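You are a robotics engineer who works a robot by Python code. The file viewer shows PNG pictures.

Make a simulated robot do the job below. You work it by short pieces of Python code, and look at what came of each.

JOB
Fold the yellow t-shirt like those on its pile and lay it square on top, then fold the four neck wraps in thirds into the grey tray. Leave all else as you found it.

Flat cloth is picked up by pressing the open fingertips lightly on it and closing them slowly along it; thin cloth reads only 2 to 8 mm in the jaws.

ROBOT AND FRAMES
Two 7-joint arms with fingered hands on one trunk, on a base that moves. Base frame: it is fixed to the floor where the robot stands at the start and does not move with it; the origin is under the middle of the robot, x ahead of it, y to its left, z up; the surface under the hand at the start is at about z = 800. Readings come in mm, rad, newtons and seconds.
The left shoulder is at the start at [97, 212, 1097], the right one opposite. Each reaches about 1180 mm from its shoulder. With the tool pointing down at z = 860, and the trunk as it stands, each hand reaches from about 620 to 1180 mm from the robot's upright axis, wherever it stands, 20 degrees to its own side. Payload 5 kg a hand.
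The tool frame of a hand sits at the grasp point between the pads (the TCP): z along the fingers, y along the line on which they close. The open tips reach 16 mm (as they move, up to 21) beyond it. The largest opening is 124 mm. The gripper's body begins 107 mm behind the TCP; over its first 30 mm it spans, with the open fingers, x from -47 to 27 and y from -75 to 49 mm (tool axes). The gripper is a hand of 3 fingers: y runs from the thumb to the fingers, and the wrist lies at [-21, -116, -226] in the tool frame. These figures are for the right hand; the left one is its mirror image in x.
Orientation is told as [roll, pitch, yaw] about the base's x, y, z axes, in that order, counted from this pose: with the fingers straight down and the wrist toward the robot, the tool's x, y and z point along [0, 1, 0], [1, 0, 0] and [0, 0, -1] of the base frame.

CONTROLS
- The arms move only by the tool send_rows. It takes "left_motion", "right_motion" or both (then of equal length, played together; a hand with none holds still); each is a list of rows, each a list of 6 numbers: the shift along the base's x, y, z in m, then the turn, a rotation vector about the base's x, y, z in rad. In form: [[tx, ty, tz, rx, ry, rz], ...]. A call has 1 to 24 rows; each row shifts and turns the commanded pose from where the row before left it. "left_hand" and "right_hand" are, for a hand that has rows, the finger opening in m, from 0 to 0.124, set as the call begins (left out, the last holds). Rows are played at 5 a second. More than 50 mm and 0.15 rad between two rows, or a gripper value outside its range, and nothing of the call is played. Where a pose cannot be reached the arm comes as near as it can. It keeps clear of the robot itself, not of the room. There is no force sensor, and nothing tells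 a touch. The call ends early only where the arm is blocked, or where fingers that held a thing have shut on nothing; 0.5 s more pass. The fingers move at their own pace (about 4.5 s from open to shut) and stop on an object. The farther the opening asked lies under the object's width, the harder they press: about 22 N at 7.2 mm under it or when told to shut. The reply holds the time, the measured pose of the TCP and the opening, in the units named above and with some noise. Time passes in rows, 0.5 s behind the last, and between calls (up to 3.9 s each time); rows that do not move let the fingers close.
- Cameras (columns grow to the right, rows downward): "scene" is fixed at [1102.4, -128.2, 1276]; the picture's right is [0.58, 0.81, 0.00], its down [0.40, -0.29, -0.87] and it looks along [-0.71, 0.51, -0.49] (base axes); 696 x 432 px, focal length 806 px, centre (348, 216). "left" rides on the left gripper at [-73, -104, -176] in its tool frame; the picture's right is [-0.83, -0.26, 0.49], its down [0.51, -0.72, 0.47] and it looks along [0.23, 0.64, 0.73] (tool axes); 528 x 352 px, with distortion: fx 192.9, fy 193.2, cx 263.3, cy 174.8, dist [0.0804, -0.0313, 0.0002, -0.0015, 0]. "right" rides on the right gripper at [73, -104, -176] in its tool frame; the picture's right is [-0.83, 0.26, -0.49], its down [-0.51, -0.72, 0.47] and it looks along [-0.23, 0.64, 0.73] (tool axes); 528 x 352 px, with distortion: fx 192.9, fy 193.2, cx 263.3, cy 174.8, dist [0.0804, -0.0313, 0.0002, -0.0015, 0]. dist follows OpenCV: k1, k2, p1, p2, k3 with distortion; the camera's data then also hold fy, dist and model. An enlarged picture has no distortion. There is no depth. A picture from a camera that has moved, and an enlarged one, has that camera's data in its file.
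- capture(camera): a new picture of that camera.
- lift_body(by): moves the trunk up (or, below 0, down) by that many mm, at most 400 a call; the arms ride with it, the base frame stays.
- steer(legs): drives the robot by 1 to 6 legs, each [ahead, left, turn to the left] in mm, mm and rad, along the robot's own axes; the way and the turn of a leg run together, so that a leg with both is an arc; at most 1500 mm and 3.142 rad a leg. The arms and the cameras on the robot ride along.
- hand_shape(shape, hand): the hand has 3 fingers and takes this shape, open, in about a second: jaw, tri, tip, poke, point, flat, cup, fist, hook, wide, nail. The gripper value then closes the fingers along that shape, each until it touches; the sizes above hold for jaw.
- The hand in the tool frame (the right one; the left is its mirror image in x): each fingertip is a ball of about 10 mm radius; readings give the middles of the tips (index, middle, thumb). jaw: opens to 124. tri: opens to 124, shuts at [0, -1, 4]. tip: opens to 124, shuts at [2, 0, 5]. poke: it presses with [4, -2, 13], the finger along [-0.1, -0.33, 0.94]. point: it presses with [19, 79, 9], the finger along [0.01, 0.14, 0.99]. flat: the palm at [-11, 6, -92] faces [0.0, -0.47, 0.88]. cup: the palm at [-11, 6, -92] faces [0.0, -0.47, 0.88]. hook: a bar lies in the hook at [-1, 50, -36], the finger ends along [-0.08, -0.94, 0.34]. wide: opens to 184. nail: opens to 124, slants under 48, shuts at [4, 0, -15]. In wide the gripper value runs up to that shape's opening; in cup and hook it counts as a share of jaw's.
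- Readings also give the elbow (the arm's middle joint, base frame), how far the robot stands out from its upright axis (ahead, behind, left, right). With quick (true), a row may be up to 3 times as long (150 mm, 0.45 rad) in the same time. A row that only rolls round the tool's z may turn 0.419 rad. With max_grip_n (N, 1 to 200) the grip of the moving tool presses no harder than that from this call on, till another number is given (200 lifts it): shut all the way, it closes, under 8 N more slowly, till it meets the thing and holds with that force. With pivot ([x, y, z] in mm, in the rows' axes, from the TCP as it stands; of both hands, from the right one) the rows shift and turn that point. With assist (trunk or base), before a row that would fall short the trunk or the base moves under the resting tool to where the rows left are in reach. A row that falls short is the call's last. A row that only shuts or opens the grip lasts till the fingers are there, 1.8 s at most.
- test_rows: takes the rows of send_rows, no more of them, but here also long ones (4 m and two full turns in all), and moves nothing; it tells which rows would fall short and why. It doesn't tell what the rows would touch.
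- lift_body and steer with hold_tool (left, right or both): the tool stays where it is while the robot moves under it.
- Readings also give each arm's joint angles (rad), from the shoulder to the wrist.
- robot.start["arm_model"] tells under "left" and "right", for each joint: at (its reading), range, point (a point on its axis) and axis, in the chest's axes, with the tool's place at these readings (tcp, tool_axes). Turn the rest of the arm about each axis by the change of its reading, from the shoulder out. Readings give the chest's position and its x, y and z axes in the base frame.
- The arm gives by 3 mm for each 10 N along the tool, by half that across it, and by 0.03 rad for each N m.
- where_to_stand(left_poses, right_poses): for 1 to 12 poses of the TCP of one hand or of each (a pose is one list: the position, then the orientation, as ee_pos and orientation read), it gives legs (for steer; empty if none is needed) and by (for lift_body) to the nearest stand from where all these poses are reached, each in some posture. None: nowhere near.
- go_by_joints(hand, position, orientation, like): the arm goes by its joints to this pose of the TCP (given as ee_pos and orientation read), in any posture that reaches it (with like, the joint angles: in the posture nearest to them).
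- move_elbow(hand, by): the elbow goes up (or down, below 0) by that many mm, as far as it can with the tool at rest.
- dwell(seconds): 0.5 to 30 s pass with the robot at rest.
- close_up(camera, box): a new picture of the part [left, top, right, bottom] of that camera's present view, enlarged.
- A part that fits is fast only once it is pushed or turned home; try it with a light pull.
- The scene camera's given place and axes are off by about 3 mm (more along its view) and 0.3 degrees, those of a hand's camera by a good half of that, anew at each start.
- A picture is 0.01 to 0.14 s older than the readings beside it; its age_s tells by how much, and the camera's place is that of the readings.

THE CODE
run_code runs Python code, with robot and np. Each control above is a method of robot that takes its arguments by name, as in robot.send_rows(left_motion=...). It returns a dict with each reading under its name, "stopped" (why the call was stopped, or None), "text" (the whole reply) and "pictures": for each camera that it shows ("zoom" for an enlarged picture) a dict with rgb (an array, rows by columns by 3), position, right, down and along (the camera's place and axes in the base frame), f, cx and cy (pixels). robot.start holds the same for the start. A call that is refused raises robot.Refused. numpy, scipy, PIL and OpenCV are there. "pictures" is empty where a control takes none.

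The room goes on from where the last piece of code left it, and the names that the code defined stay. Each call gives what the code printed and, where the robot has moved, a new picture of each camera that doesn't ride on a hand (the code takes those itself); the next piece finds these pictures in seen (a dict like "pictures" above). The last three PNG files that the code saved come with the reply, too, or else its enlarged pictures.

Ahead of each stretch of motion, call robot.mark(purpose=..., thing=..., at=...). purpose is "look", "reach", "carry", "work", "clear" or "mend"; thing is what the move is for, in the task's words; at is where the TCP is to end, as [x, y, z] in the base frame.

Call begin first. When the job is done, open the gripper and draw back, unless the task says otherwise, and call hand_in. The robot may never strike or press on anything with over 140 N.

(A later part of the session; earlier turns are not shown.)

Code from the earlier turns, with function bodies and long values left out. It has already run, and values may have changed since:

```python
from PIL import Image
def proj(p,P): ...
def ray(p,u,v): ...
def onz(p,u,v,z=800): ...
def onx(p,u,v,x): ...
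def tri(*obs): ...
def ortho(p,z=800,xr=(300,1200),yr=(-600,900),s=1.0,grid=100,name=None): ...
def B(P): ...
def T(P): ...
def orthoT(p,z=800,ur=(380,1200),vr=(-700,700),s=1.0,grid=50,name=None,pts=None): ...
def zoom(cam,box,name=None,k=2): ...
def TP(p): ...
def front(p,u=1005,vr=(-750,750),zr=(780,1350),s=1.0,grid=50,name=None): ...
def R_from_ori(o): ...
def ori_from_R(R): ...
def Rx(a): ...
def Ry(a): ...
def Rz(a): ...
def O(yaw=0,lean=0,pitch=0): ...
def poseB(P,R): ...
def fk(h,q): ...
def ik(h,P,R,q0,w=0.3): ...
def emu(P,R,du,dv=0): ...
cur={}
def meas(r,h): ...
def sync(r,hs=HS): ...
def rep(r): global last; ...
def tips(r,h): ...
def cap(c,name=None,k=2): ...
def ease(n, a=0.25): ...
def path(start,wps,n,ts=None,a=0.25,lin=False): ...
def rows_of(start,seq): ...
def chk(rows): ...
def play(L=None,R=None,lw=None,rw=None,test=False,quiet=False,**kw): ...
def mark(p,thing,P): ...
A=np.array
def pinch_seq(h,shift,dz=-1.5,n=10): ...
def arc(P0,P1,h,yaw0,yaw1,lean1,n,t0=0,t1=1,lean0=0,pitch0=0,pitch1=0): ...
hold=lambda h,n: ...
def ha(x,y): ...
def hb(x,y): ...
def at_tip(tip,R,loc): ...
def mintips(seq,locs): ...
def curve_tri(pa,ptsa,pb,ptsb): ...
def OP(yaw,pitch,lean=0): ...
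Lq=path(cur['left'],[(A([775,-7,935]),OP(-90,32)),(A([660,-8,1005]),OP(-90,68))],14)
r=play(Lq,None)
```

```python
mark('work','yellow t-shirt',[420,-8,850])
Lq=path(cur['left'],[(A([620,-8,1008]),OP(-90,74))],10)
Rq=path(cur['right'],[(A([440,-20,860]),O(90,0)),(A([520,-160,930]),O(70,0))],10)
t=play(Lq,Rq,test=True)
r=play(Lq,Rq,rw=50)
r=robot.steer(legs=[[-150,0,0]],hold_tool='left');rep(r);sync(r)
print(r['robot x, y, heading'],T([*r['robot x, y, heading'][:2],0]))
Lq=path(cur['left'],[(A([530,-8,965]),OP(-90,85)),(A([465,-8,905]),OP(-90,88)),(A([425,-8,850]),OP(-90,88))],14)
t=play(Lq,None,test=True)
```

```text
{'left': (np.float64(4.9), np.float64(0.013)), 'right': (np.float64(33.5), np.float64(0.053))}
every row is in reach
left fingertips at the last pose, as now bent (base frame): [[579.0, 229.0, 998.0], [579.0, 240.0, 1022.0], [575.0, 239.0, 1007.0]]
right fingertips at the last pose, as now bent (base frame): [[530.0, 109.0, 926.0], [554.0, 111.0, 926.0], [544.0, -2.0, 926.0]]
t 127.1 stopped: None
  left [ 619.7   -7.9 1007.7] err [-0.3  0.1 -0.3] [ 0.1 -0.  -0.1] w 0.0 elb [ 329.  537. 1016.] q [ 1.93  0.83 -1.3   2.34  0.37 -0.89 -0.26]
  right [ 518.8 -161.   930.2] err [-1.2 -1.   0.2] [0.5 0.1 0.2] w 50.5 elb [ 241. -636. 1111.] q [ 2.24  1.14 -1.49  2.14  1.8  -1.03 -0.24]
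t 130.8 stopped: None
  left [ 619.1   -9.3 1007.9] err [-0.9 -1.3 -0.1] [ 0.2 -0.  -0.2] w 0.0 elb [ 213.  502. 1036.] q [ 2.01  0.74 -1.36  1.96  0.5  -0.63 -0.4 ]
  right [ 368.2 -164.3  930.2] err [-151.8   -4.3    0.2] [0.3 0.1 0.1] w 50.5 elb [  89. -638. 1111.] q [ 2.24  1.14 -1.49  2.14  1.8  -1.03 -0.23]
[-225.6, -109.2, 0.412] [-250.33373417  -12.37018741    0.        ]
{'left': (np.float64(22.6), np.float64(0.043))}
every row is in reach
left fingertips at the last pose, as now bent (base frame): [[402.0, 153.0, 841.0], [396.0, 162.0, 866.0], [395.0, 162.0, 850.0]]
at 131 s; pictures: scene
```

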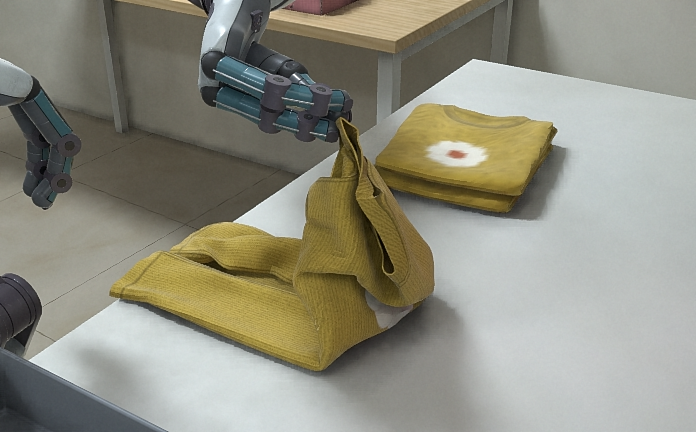

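```python
r=play(Lq,None)
z=zoom('scene',[90,170,450,394],'z1.png');L3=cap('left','l.png');R3=cap('right','r.png')
```

```text
t 134.7 stopped: None
  left [424.2  -7.7 850.5] err [-0.8  0.3  0.5] [ 0.   0.1 -0.2] w 0.0 elb [ 80. 534. 846.] q [ 1.36  0.83 -1.25  2.34 -0.44 -0.73 -0.2 ]
  right [ 367.8 -164.4  930.6] err [-0.4 -0.1  0.4] [0. 0. 0.] w 50.5 elb [  89. -638. 1111.] q [ 2.24  1.14 -1.49  2.14  1.8  -1.03 -0.23]
at 135 s; pictures: scene, z1.png, l.png, r.png
```

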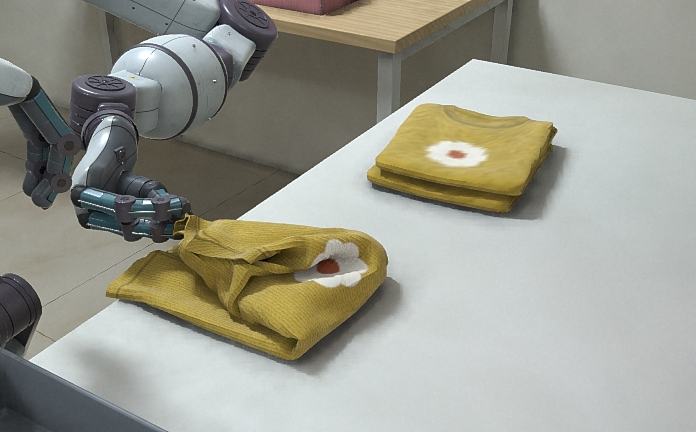

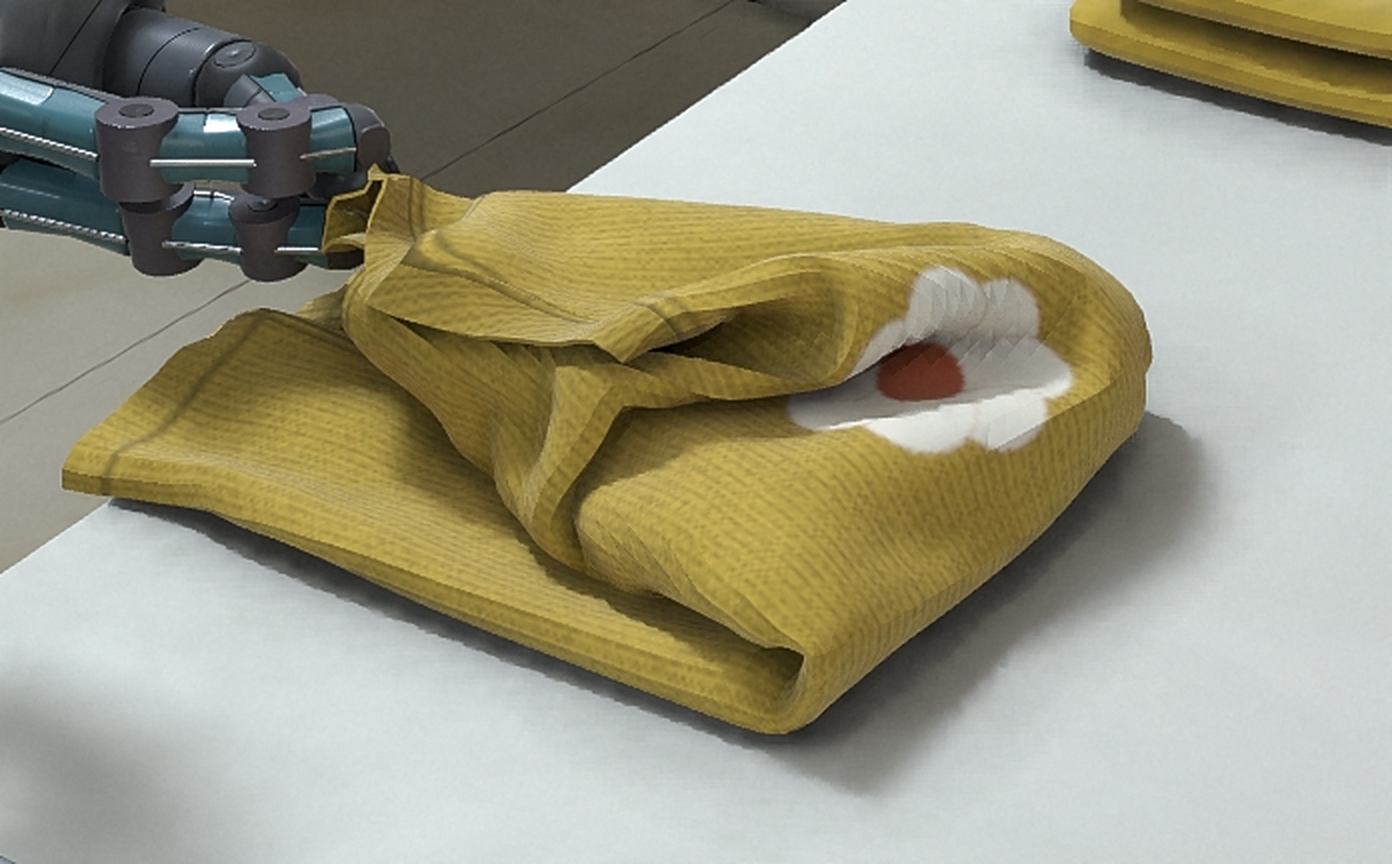

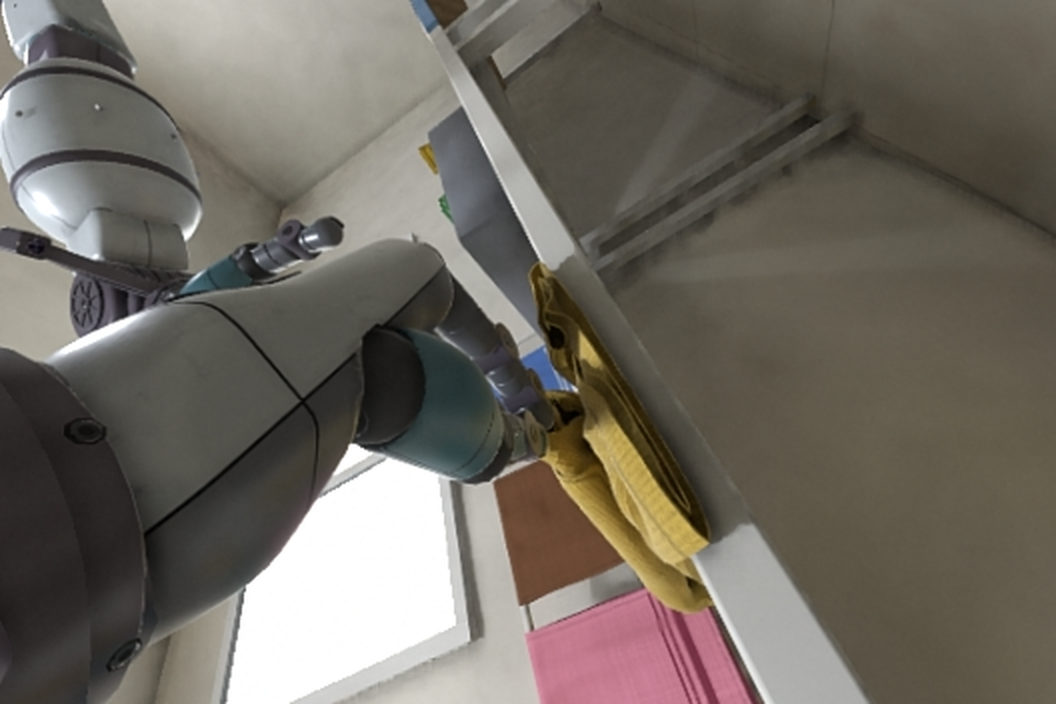

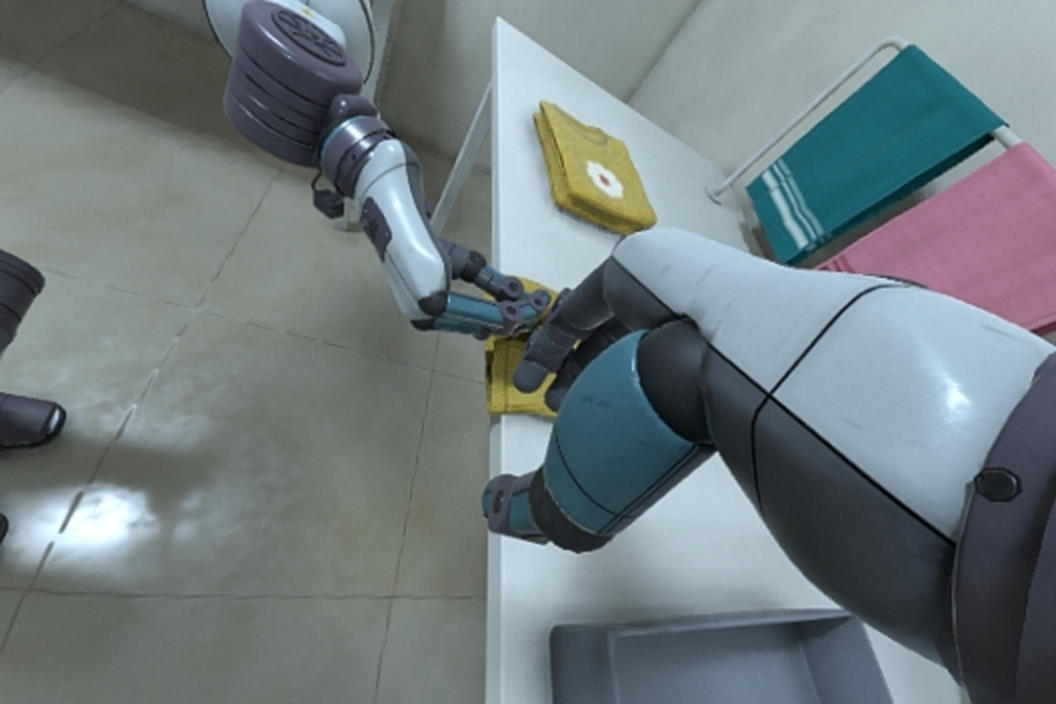

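```python
mark('mend','yellow t-shirt',[440,70,910])
Lq=[cur['left']]*3+path(cur['left'],[(A([398,0,860]),OP(-85,80)),(A([400,40,900]),OP(-55,50)),(A([430,75,915]),OP(-25,20))],17)
Rq=path(cur['right'],[(A([430,-130,905]),OP(20,15))],20)
t=play(Lq,Rq,test=True)
r=play(Lq,Rq,lw=40,rw=40)
z=zoom('scene',[90,190,420,395],'z1.png');L3=cap('left','l.png');R3=cap('right','r.png')
```

```text
{'left': (np.float64(13.3), np.float64(0.118)), 'right': (np.float64(4.6), np.float64(0.056))}
every row is in reach
left fingertips at the last pose, as now bent (base frame): [[375.0, 228.0, 911.0], [365.0, 253.0, 914.0], [364.0, 238.0, 911.0]]
right fingertips at the last pose, as now bent (base frame): [[467.0, 77.0, 908.0], [483.0, 59.0, 910.0], [422.0, 24.0, 894.0]]
t 139.3 stopped: None
  left [429.7  75.1 915.6] err [-0.3  0.1  0.6] [-0.2 -0.1  0.3] w 37.9 elb [139. 513. 885.] q [ 1.51  0.75 -0.8   2.35  0.58 -1.48  0.68]
  right [ 430.2 -130.6  905.7] err [ 0.2 -0.6  0.7] [-0.1 -0.  -0.1] w 39.4 elb [ 132. -610. 1090.] q [ 2.16  1.03 -1.54  2.34  0.74 -1.19  1.11]
at 139 s; pictures: scene, z1.png, l.png, r.png
```

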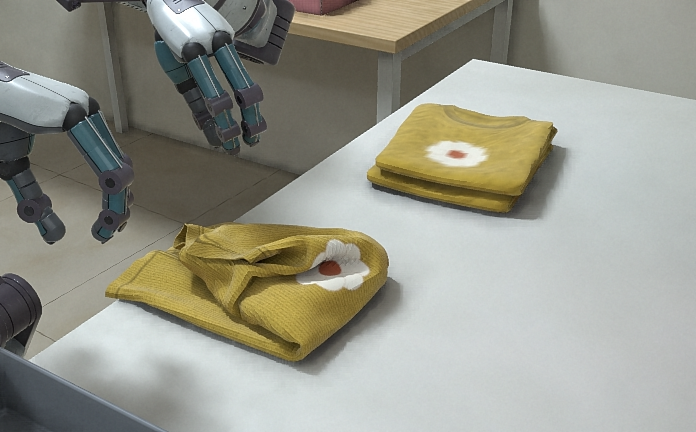

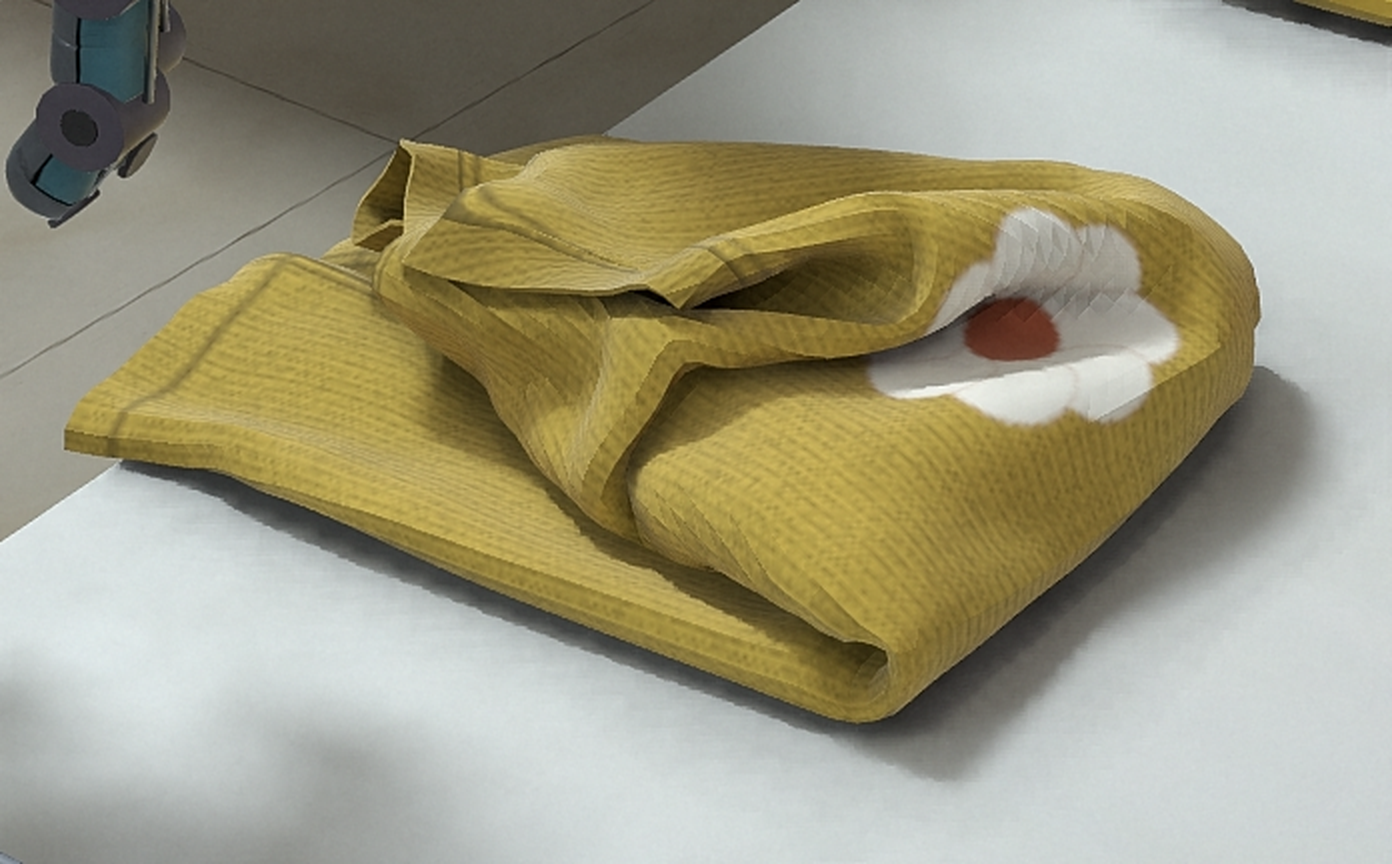

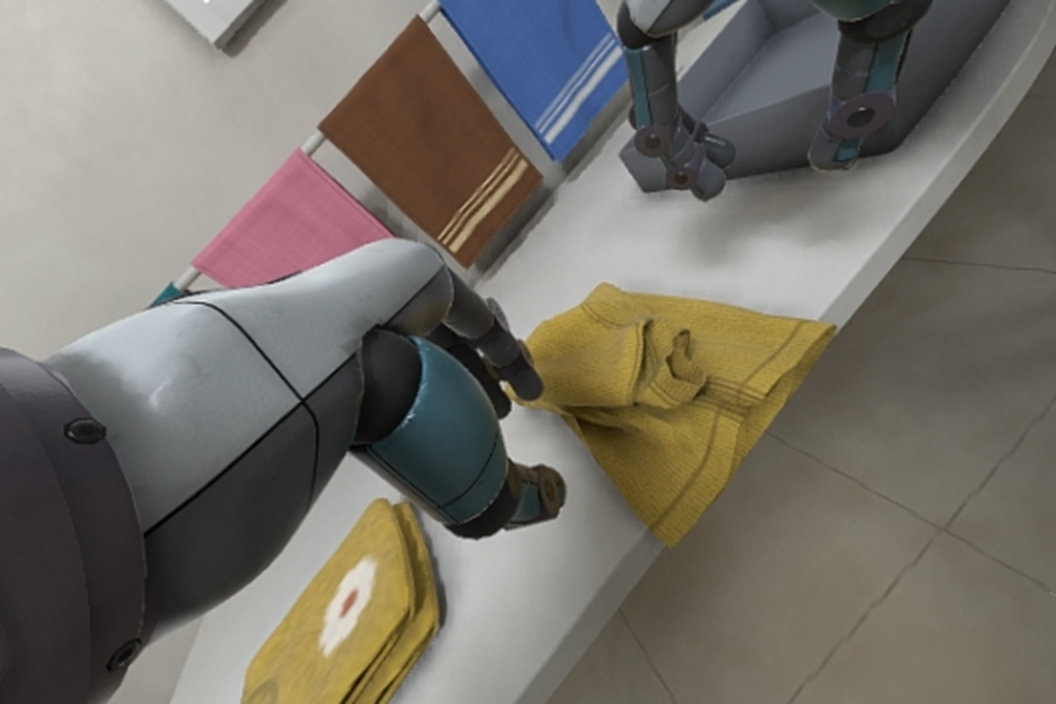

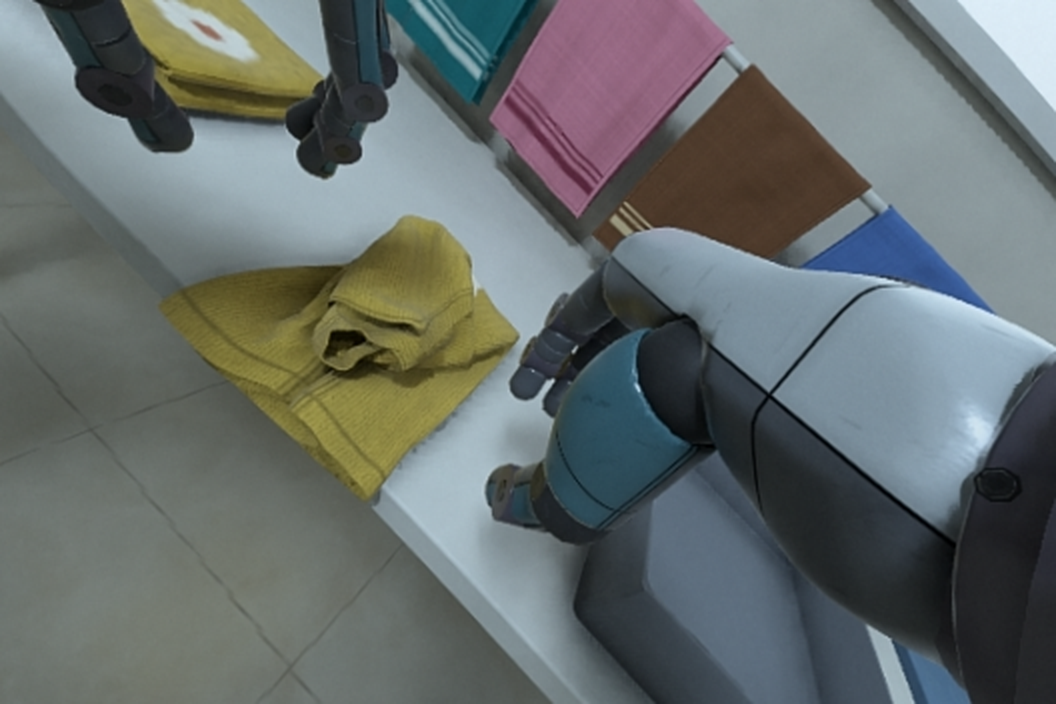

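```python
zs=zoom('scene',[160,205,330,310],'z1.png');zl=zoom('left',[255,130,395,225],'z2.png');zr=zoom('right',[125,105,265,200],'z3.png')
```

```text
at 139 s; pictures: z1.png, z2.png, z3.png
```

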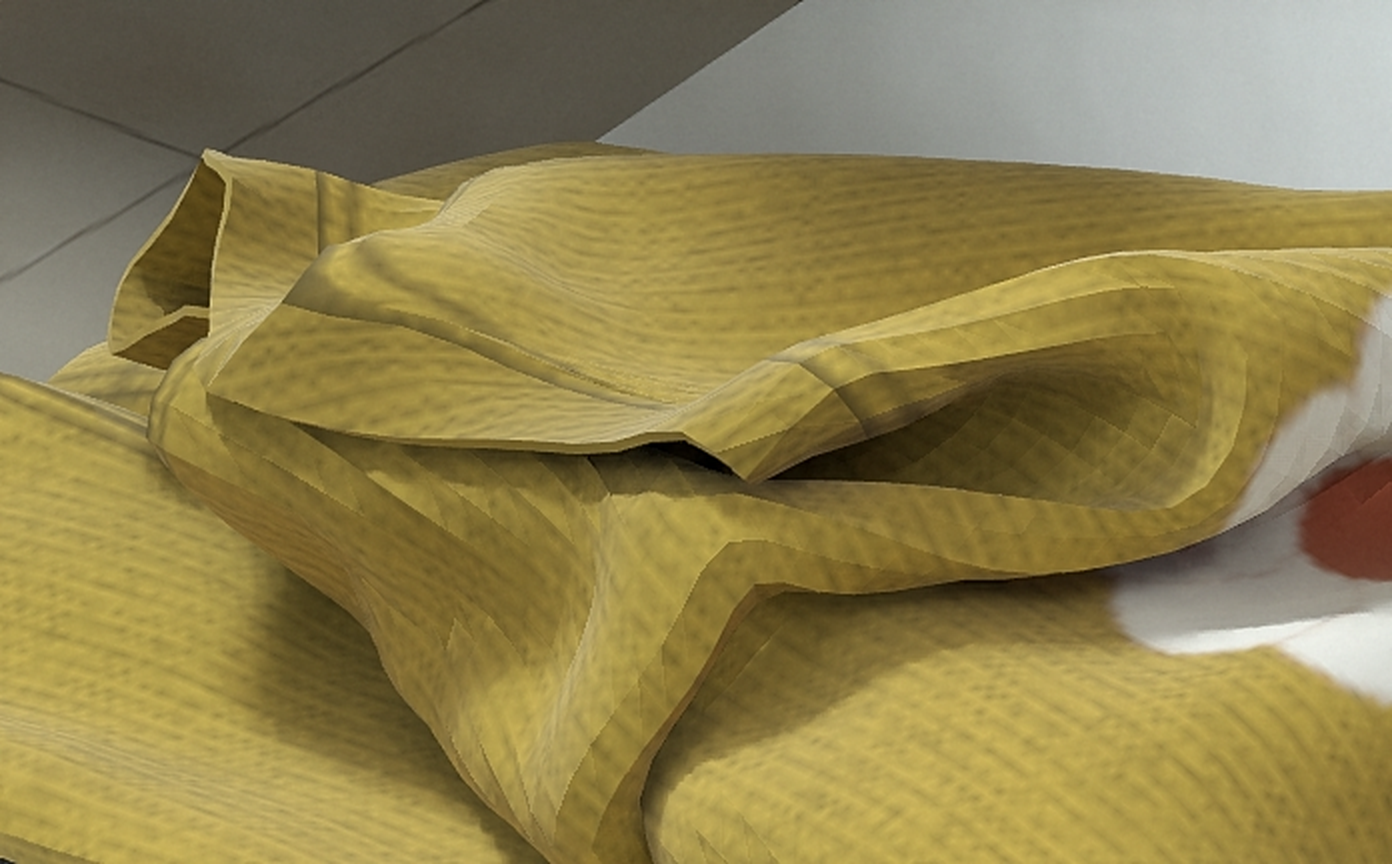

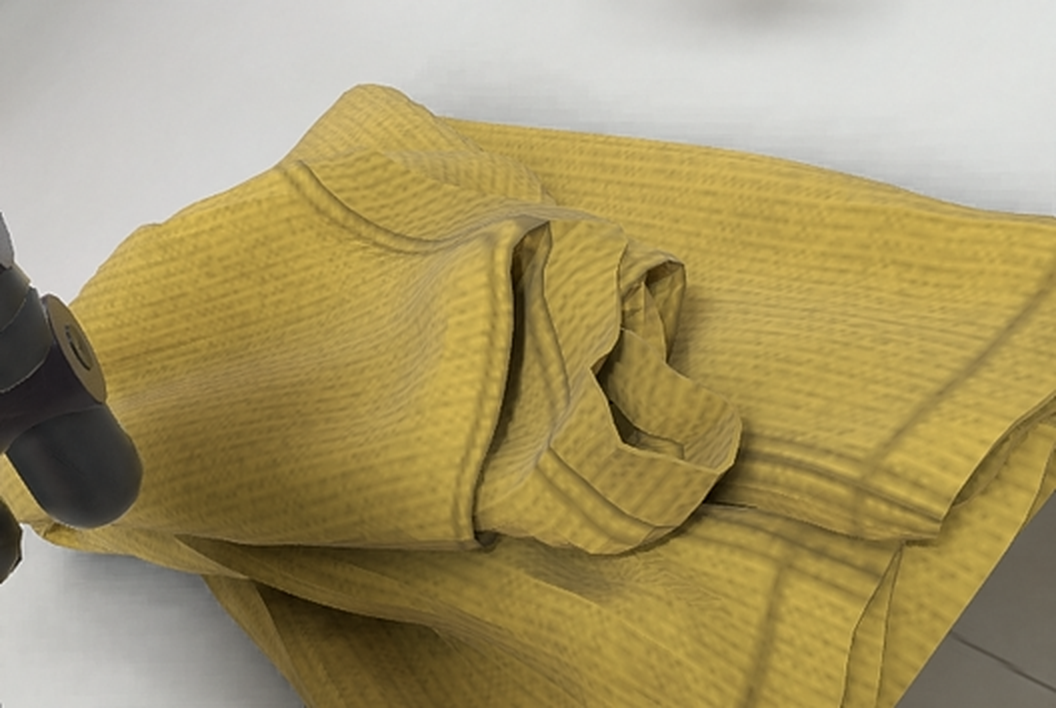

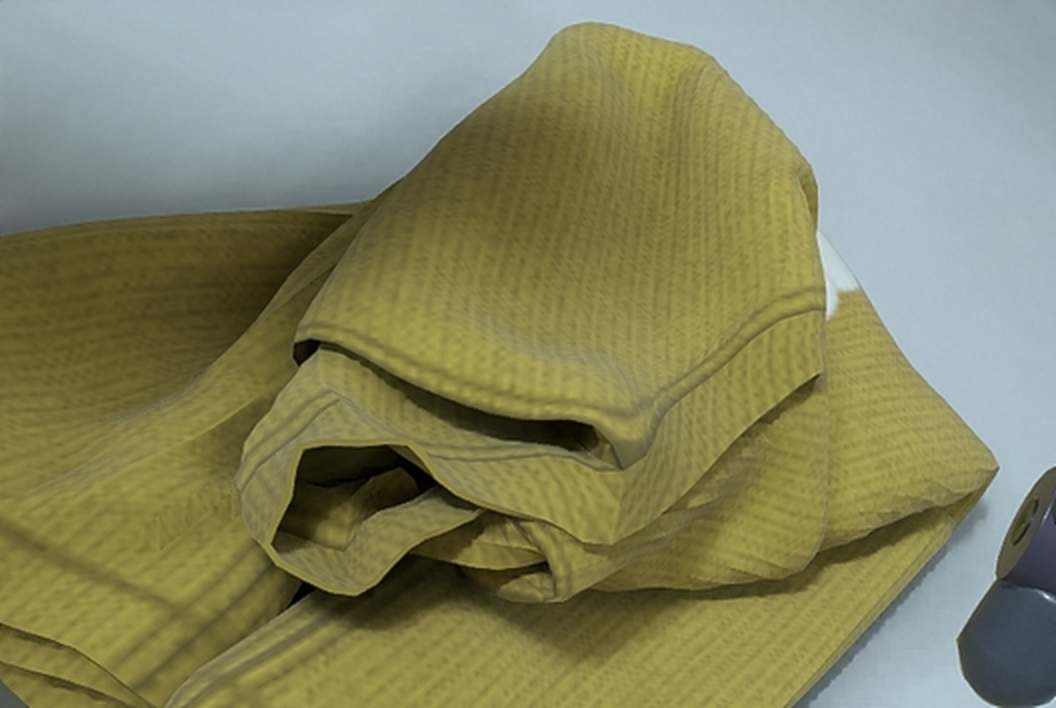

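```python
def t3(**kw):
    obs=[(globals()[k],v[0]/2,v[1]/2) for k,v in kw.items()]
    X,e=tri(*obs);return np.round(T(X)),e
print('Ltip',t3(zs=(208,392),zr=(612,543),zl=(625,232)))
print('Lsh',t3(zs=(325,255),zr=(625,462),zl=(548,222)))
print('Rsh',t3(zs=(150,430),zr=(562,598),zl=(684,264)))
print('frontneck',t3(zs=(750,482),zr=(820,375)))
print('backneck',t3(zs=(207,152),zr=(300,447),zl=(625,447)))
print('backneck2',t3(zs=(112,352),zr=(355,595),zl=(738,415)))
print('Lflap edge end',t3(zr=(298,345),zl=(475,545)))
print('R bulge',t3(zr=(800,572),zs=(560,860)))
print('foldR',t3(z=(888,660),zr=(997,468)))
print('hemR',t3(z=(65,440),R3=(368,497)))
print('hemL',t3(L3=(672,545),R3=(160,305)))
a=orthoT(L3,835,(350,700),(-170,150),2.2);b=orthoT(R3,835,(350,700),(-170,150),2.2)
Image.fromarray(np.hstack([a,b])).save('o1.png')
```

```text
Ltip (array([469., -48., 846.]), [1.5, 2.1, 1.5])
Lsh (array([476., -37., 859.]), [3.3, 1.6, 3.1])
Rsh (array([460., -49., 837.]), [1.0, 1.8, 1.7])
frontneck (array([547., -41., 854.]), [0.9, 0.9])
backneck (array([432.,  -6., 847.]), [1.2, 2.4, 2.2])
backneck2 (array([433., -27., 829.]), [1.6, 2.1, 1.9])
Lflap edge end (array([454.,  19., 839.]), [0.9, 0.9])
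R bulge (array([539., -70., 815.]), [1.3, 1.3])
foldR (array([632., -82., 819.]), [2.1, 2.1])
hemR (array([401., -97., 799.]), [2.4, 2.4])
hemL (array([397.,  72., 801.]), [2.0, 2.0])
at 139 s; pictures: o1.png
```

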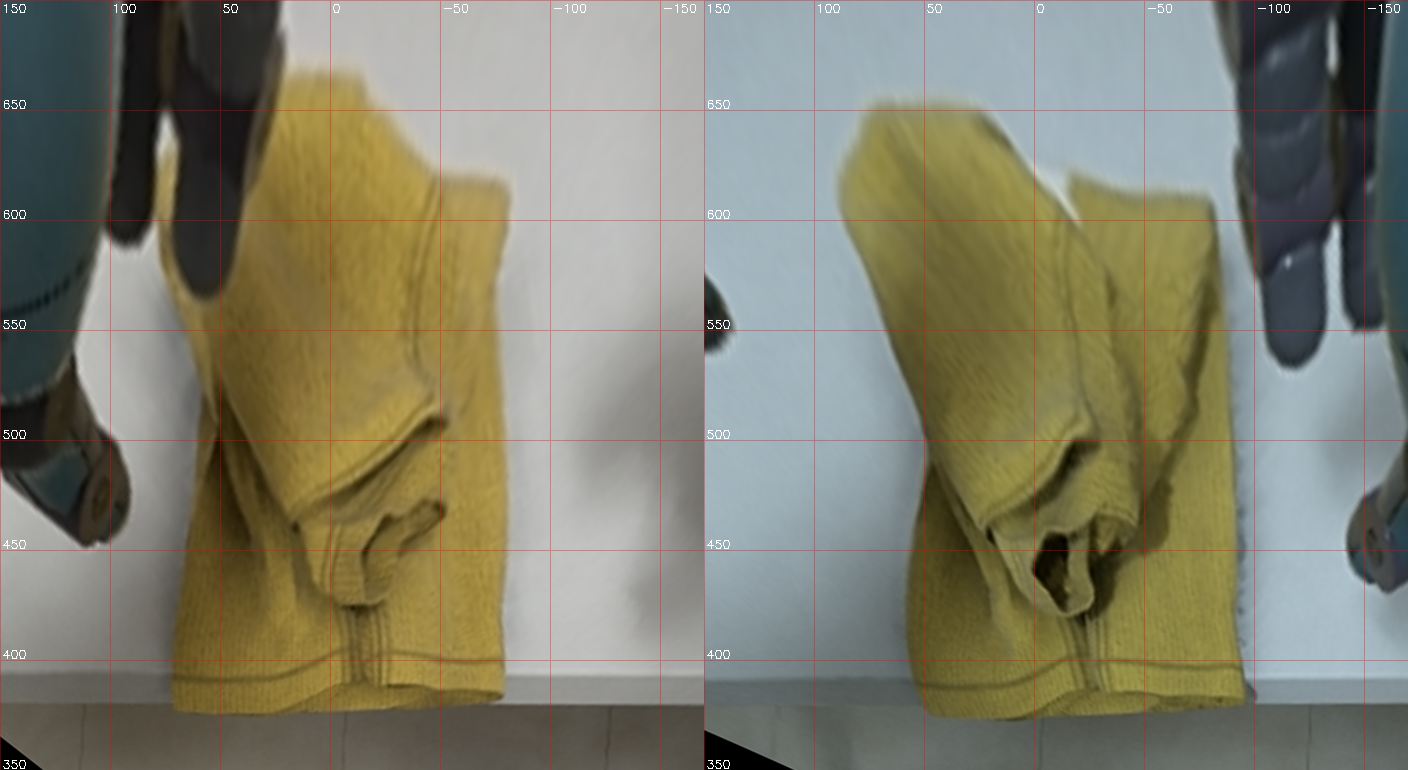

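```python
mark('mend','yellow t-shirt',[482,-31,857])
Lq=path(cur['left'],[(A([470,0,905]),OP(-70,5,-5)),(A([482,-34,880]),O(-90,-12)),(A([482,-35,857]),O(-90,-12))],16)
Rq=path(cur['right'],[(A([410,-195,900]),OP(25,20))],16)
t=play(Lq,Rq,test=True)
r=play(Lq,Rq,lw=50)
print(np.round(tips(r,'left'),1))
zs=zoom('scene',[130,180,350,317],'z1.png');zl=zoom('left',[215,160,355,275],'z2.png');R3=cap('right','r.png')
```

```text
{'left': (np.float64(13.2), np.float64(0.101)), 'right': (np.float64(5.2), np.float64(0.009))}
every row is in reach
left fingertips at the last pose, as now bent (base frame): [[460.0, 126.0, 846.0], [483.0, 136.0, 846.0], [445.0, 185.0, 859.0]]
right fingertips at the last pose, as now bent (base frame): [[467.0, 7.0, 904.0], [485.0, -9.0, 907.0], [435.0, -42.0, 888.0]]
t 142.8 stopped: None
  left [481.4 -35.1 857.3] err [-0.6 -0.1  0.3] [-0.2 -0.1  0.3] w 46.6 elb [265. 370. 941.] q [ 1.79  0.41 -1.    1.64  1.42 -1.58 -0.48]
  right [ 410.2 -195.4  899.9] err [ 0.2 -0.4 -0.1] [-0.1 -0.1 -0.1] w 39.4 elb [  46. -660. 1083.] q [ 2.11  1.24 -1.53  2.42  0.67 -1.02  0.96]
[[472.4 -68.2 845.3]
 [497.8 -67.9 845.3]
 [481.7   1.  861.6]]
at 143 s; pictures: scene, z1.png, z2.png, r.png
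```

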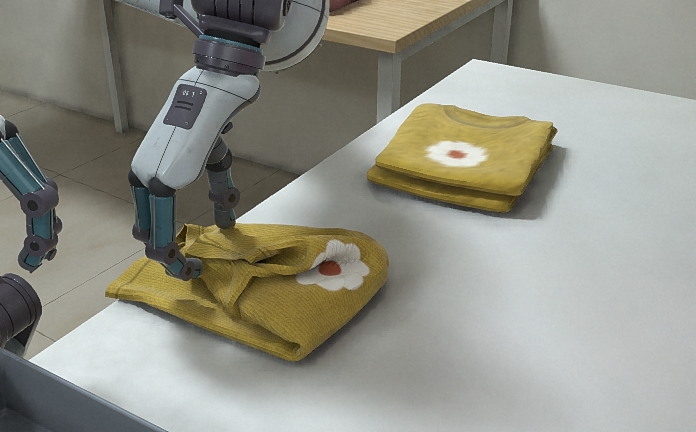

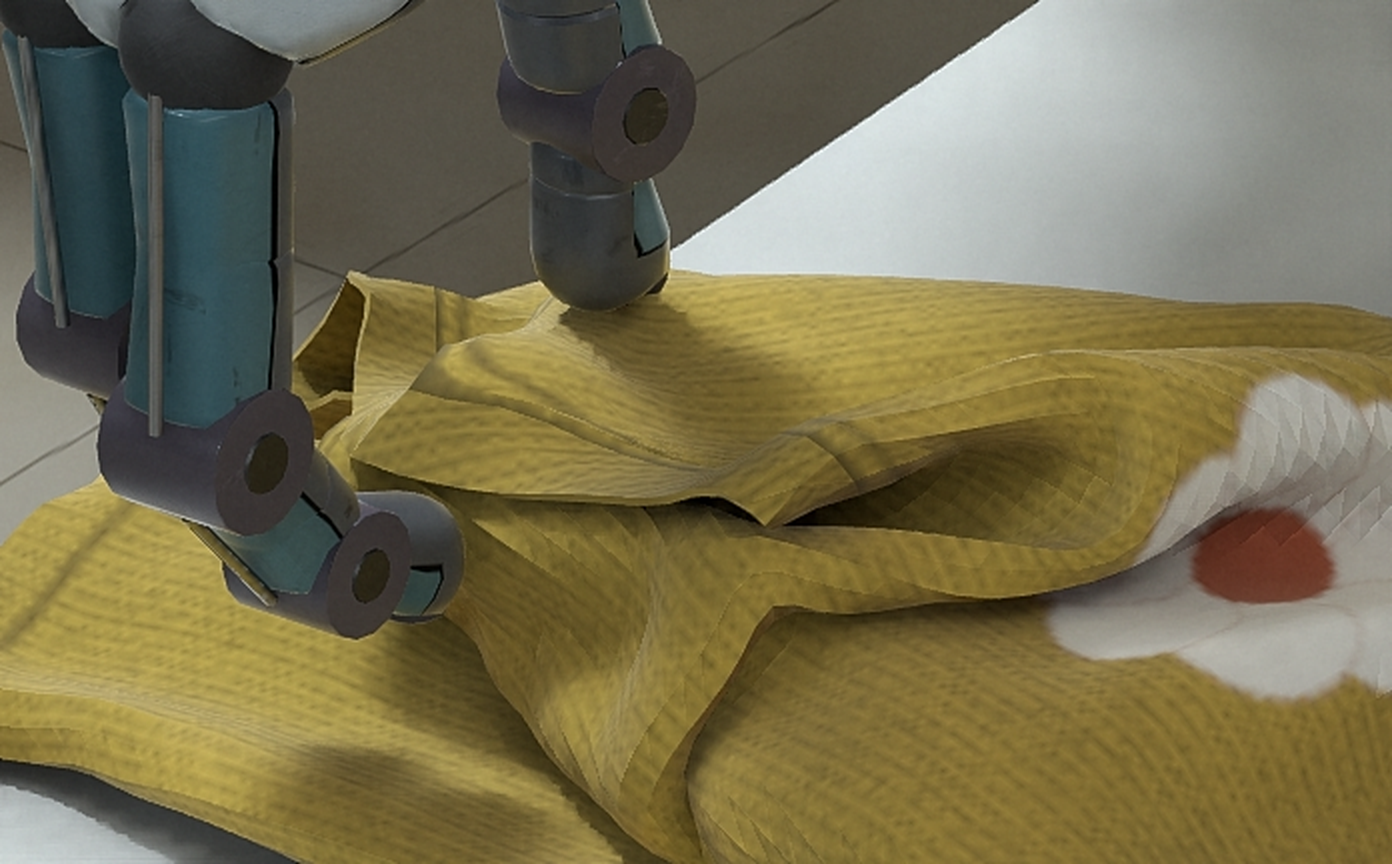

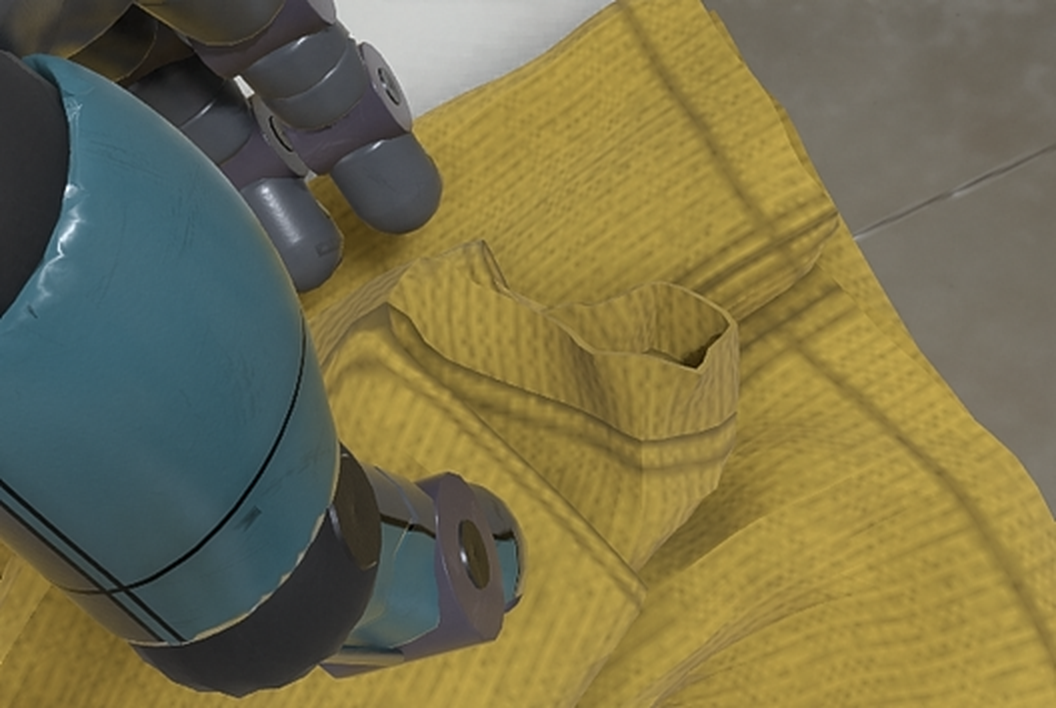

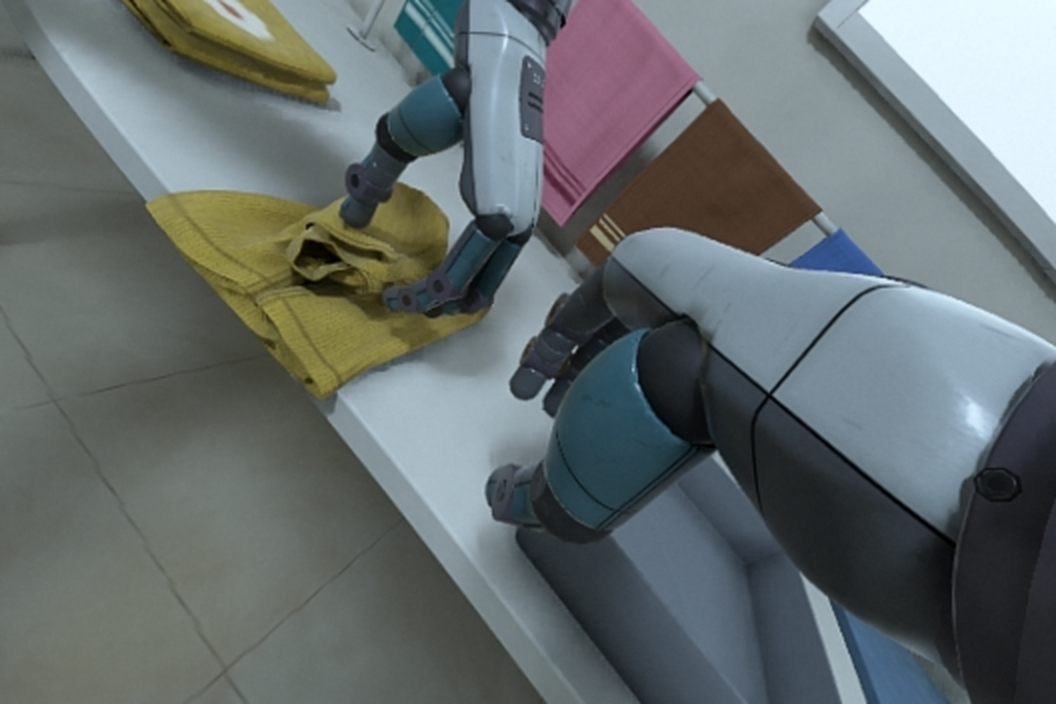

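```python
Lq=path(cur['left'],[(A([482,-26,854]),O(-90,-10))],6,a=0);Lq+=[Lq[-1]]*4
r=play(Lq,None,lw=0)
print(np.round(tips(r,'left'),1),r['left_fingertips'])
zs=zoom('scene',[130,180,350,317],'z1.png');zl=zoom('left',[215,160,355,275],'z2.png');zr=zoom('right',[125,85,265,180],'z3.png')
```

```text
t 145.1 stopped: None
  left [481.4 -25.5 853.9] err [-0.6  0.5 -0.1] [0.  0.  0.2] w 0.0 elb [257. 381. 935.] q [ 1.77  0.44 -0.98  1.66  1.44 -1.57 -0.5 ]
  right [ 410.1 -195.3  899.9] err [ 0.1 -0.3 -0.1] [-0.1 -0.1 -0.1] w 39.4 elb [  46. -660. 1083.] q [ 2.11  1.24 -1.53  2.42  0.67 -1.02  0.96]
[[474.7 -26.1 848.6]
 [496.8 -28.9 848.6]
 [482.7 -10.2 851.8]] [[-6.7, 1.5, 5.1], [15.4, 4.3, 4.6], [1.4, -14.7, 4.7]]
at 145 s; pictures: scene, z1.png, z2.png, z3.png
```

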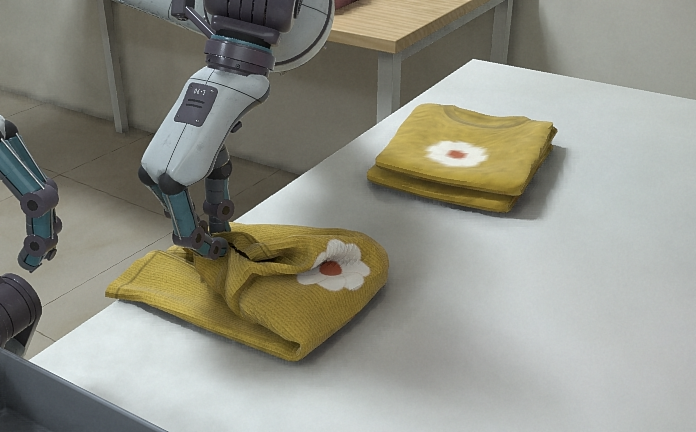

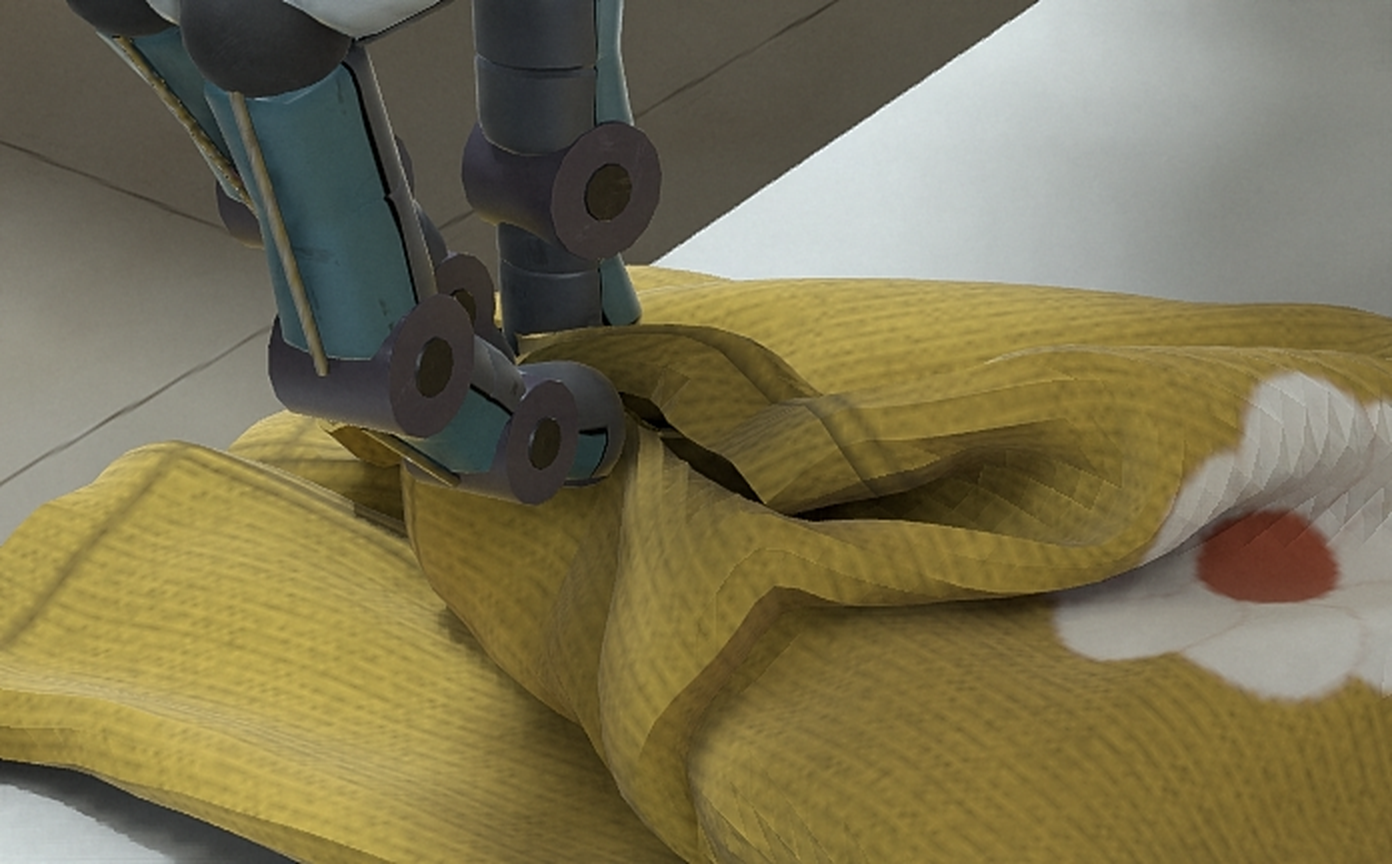

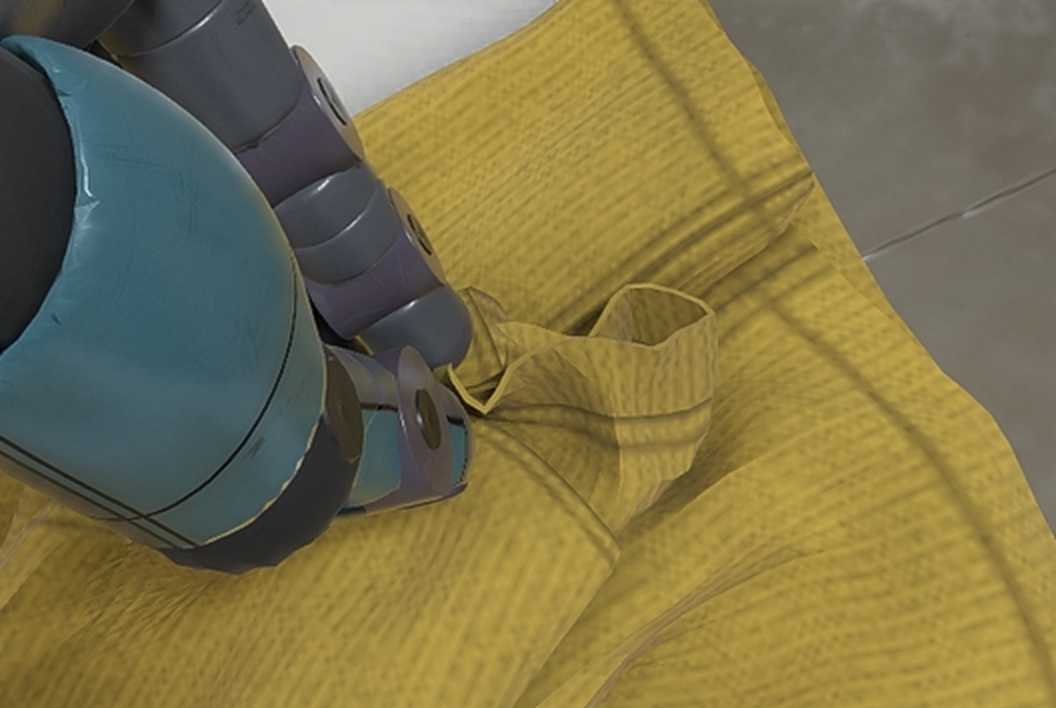

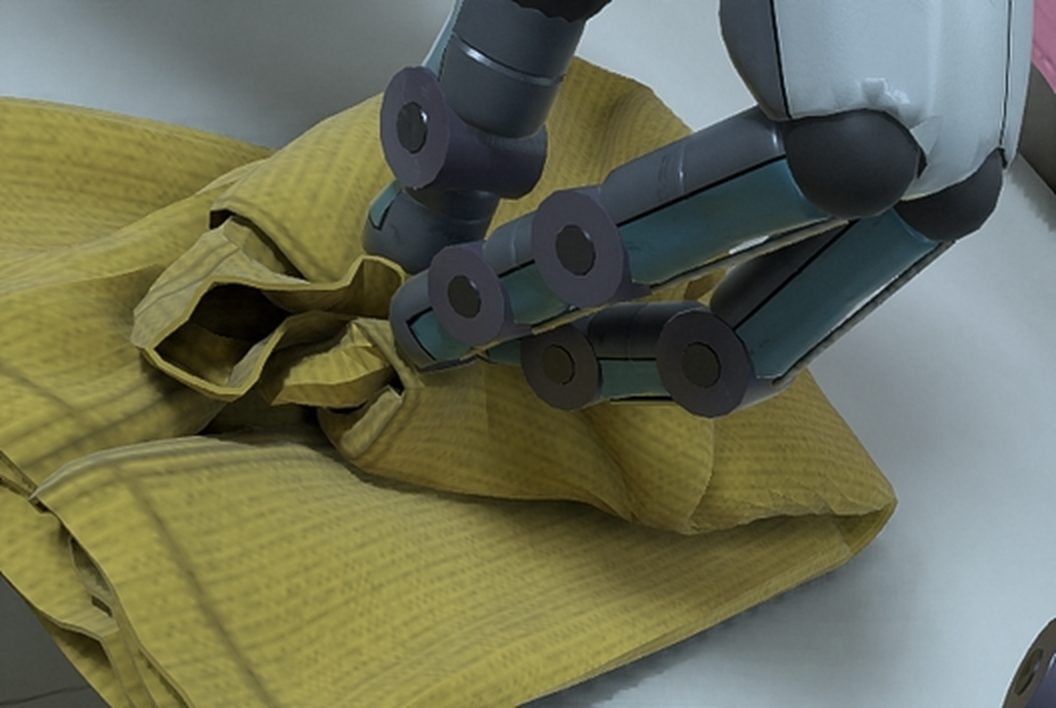

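```python
Lq=path(cur['left'],[(A([470,0,882]),OP(-85,5,10)),(A([440,45,880]),OP(-80,18,32))],11)
t=play(Lq,None,test=True)
r=play(Lq,None)
zs=zoom('scene',[100,150,420,370],'z1.png');L3=cap('left','l.png');zr=zoom('right',[65,60,265,200],'z3.png')
```

```text
{'left': (np.float64(11.5), np.float64(0.093))}
every row is in reach
left fingertips at the last pose, as now bent (base frame): [[387.0, 205.0, 877.0], [403.0, 219.0, 881.0], [384.0, 224.0, 868.0]]
t 148.0 stopped: None
  left [439.6  45.6 879.8] err [-0.4  0.6 -0.2] [-0.  -0.1  0.2] w 0.0 elb [ 63. 523. 818.] q [ 1.21  0.76 -0.53  2.05  1.57 -0.87 -0.66]
  right [ 409.9 -195.3  900.2] err [-0.1 -0.3  0.2] [-0.1 -0.1 -0.1] w 39.4 elb [  46. -660. 1084.] q [ 2.1   1.24 -1.53  2.42  0.67 -1.01  0.96]
at 149 s; pictures: scene, z1.png, l.png, z3.png
```

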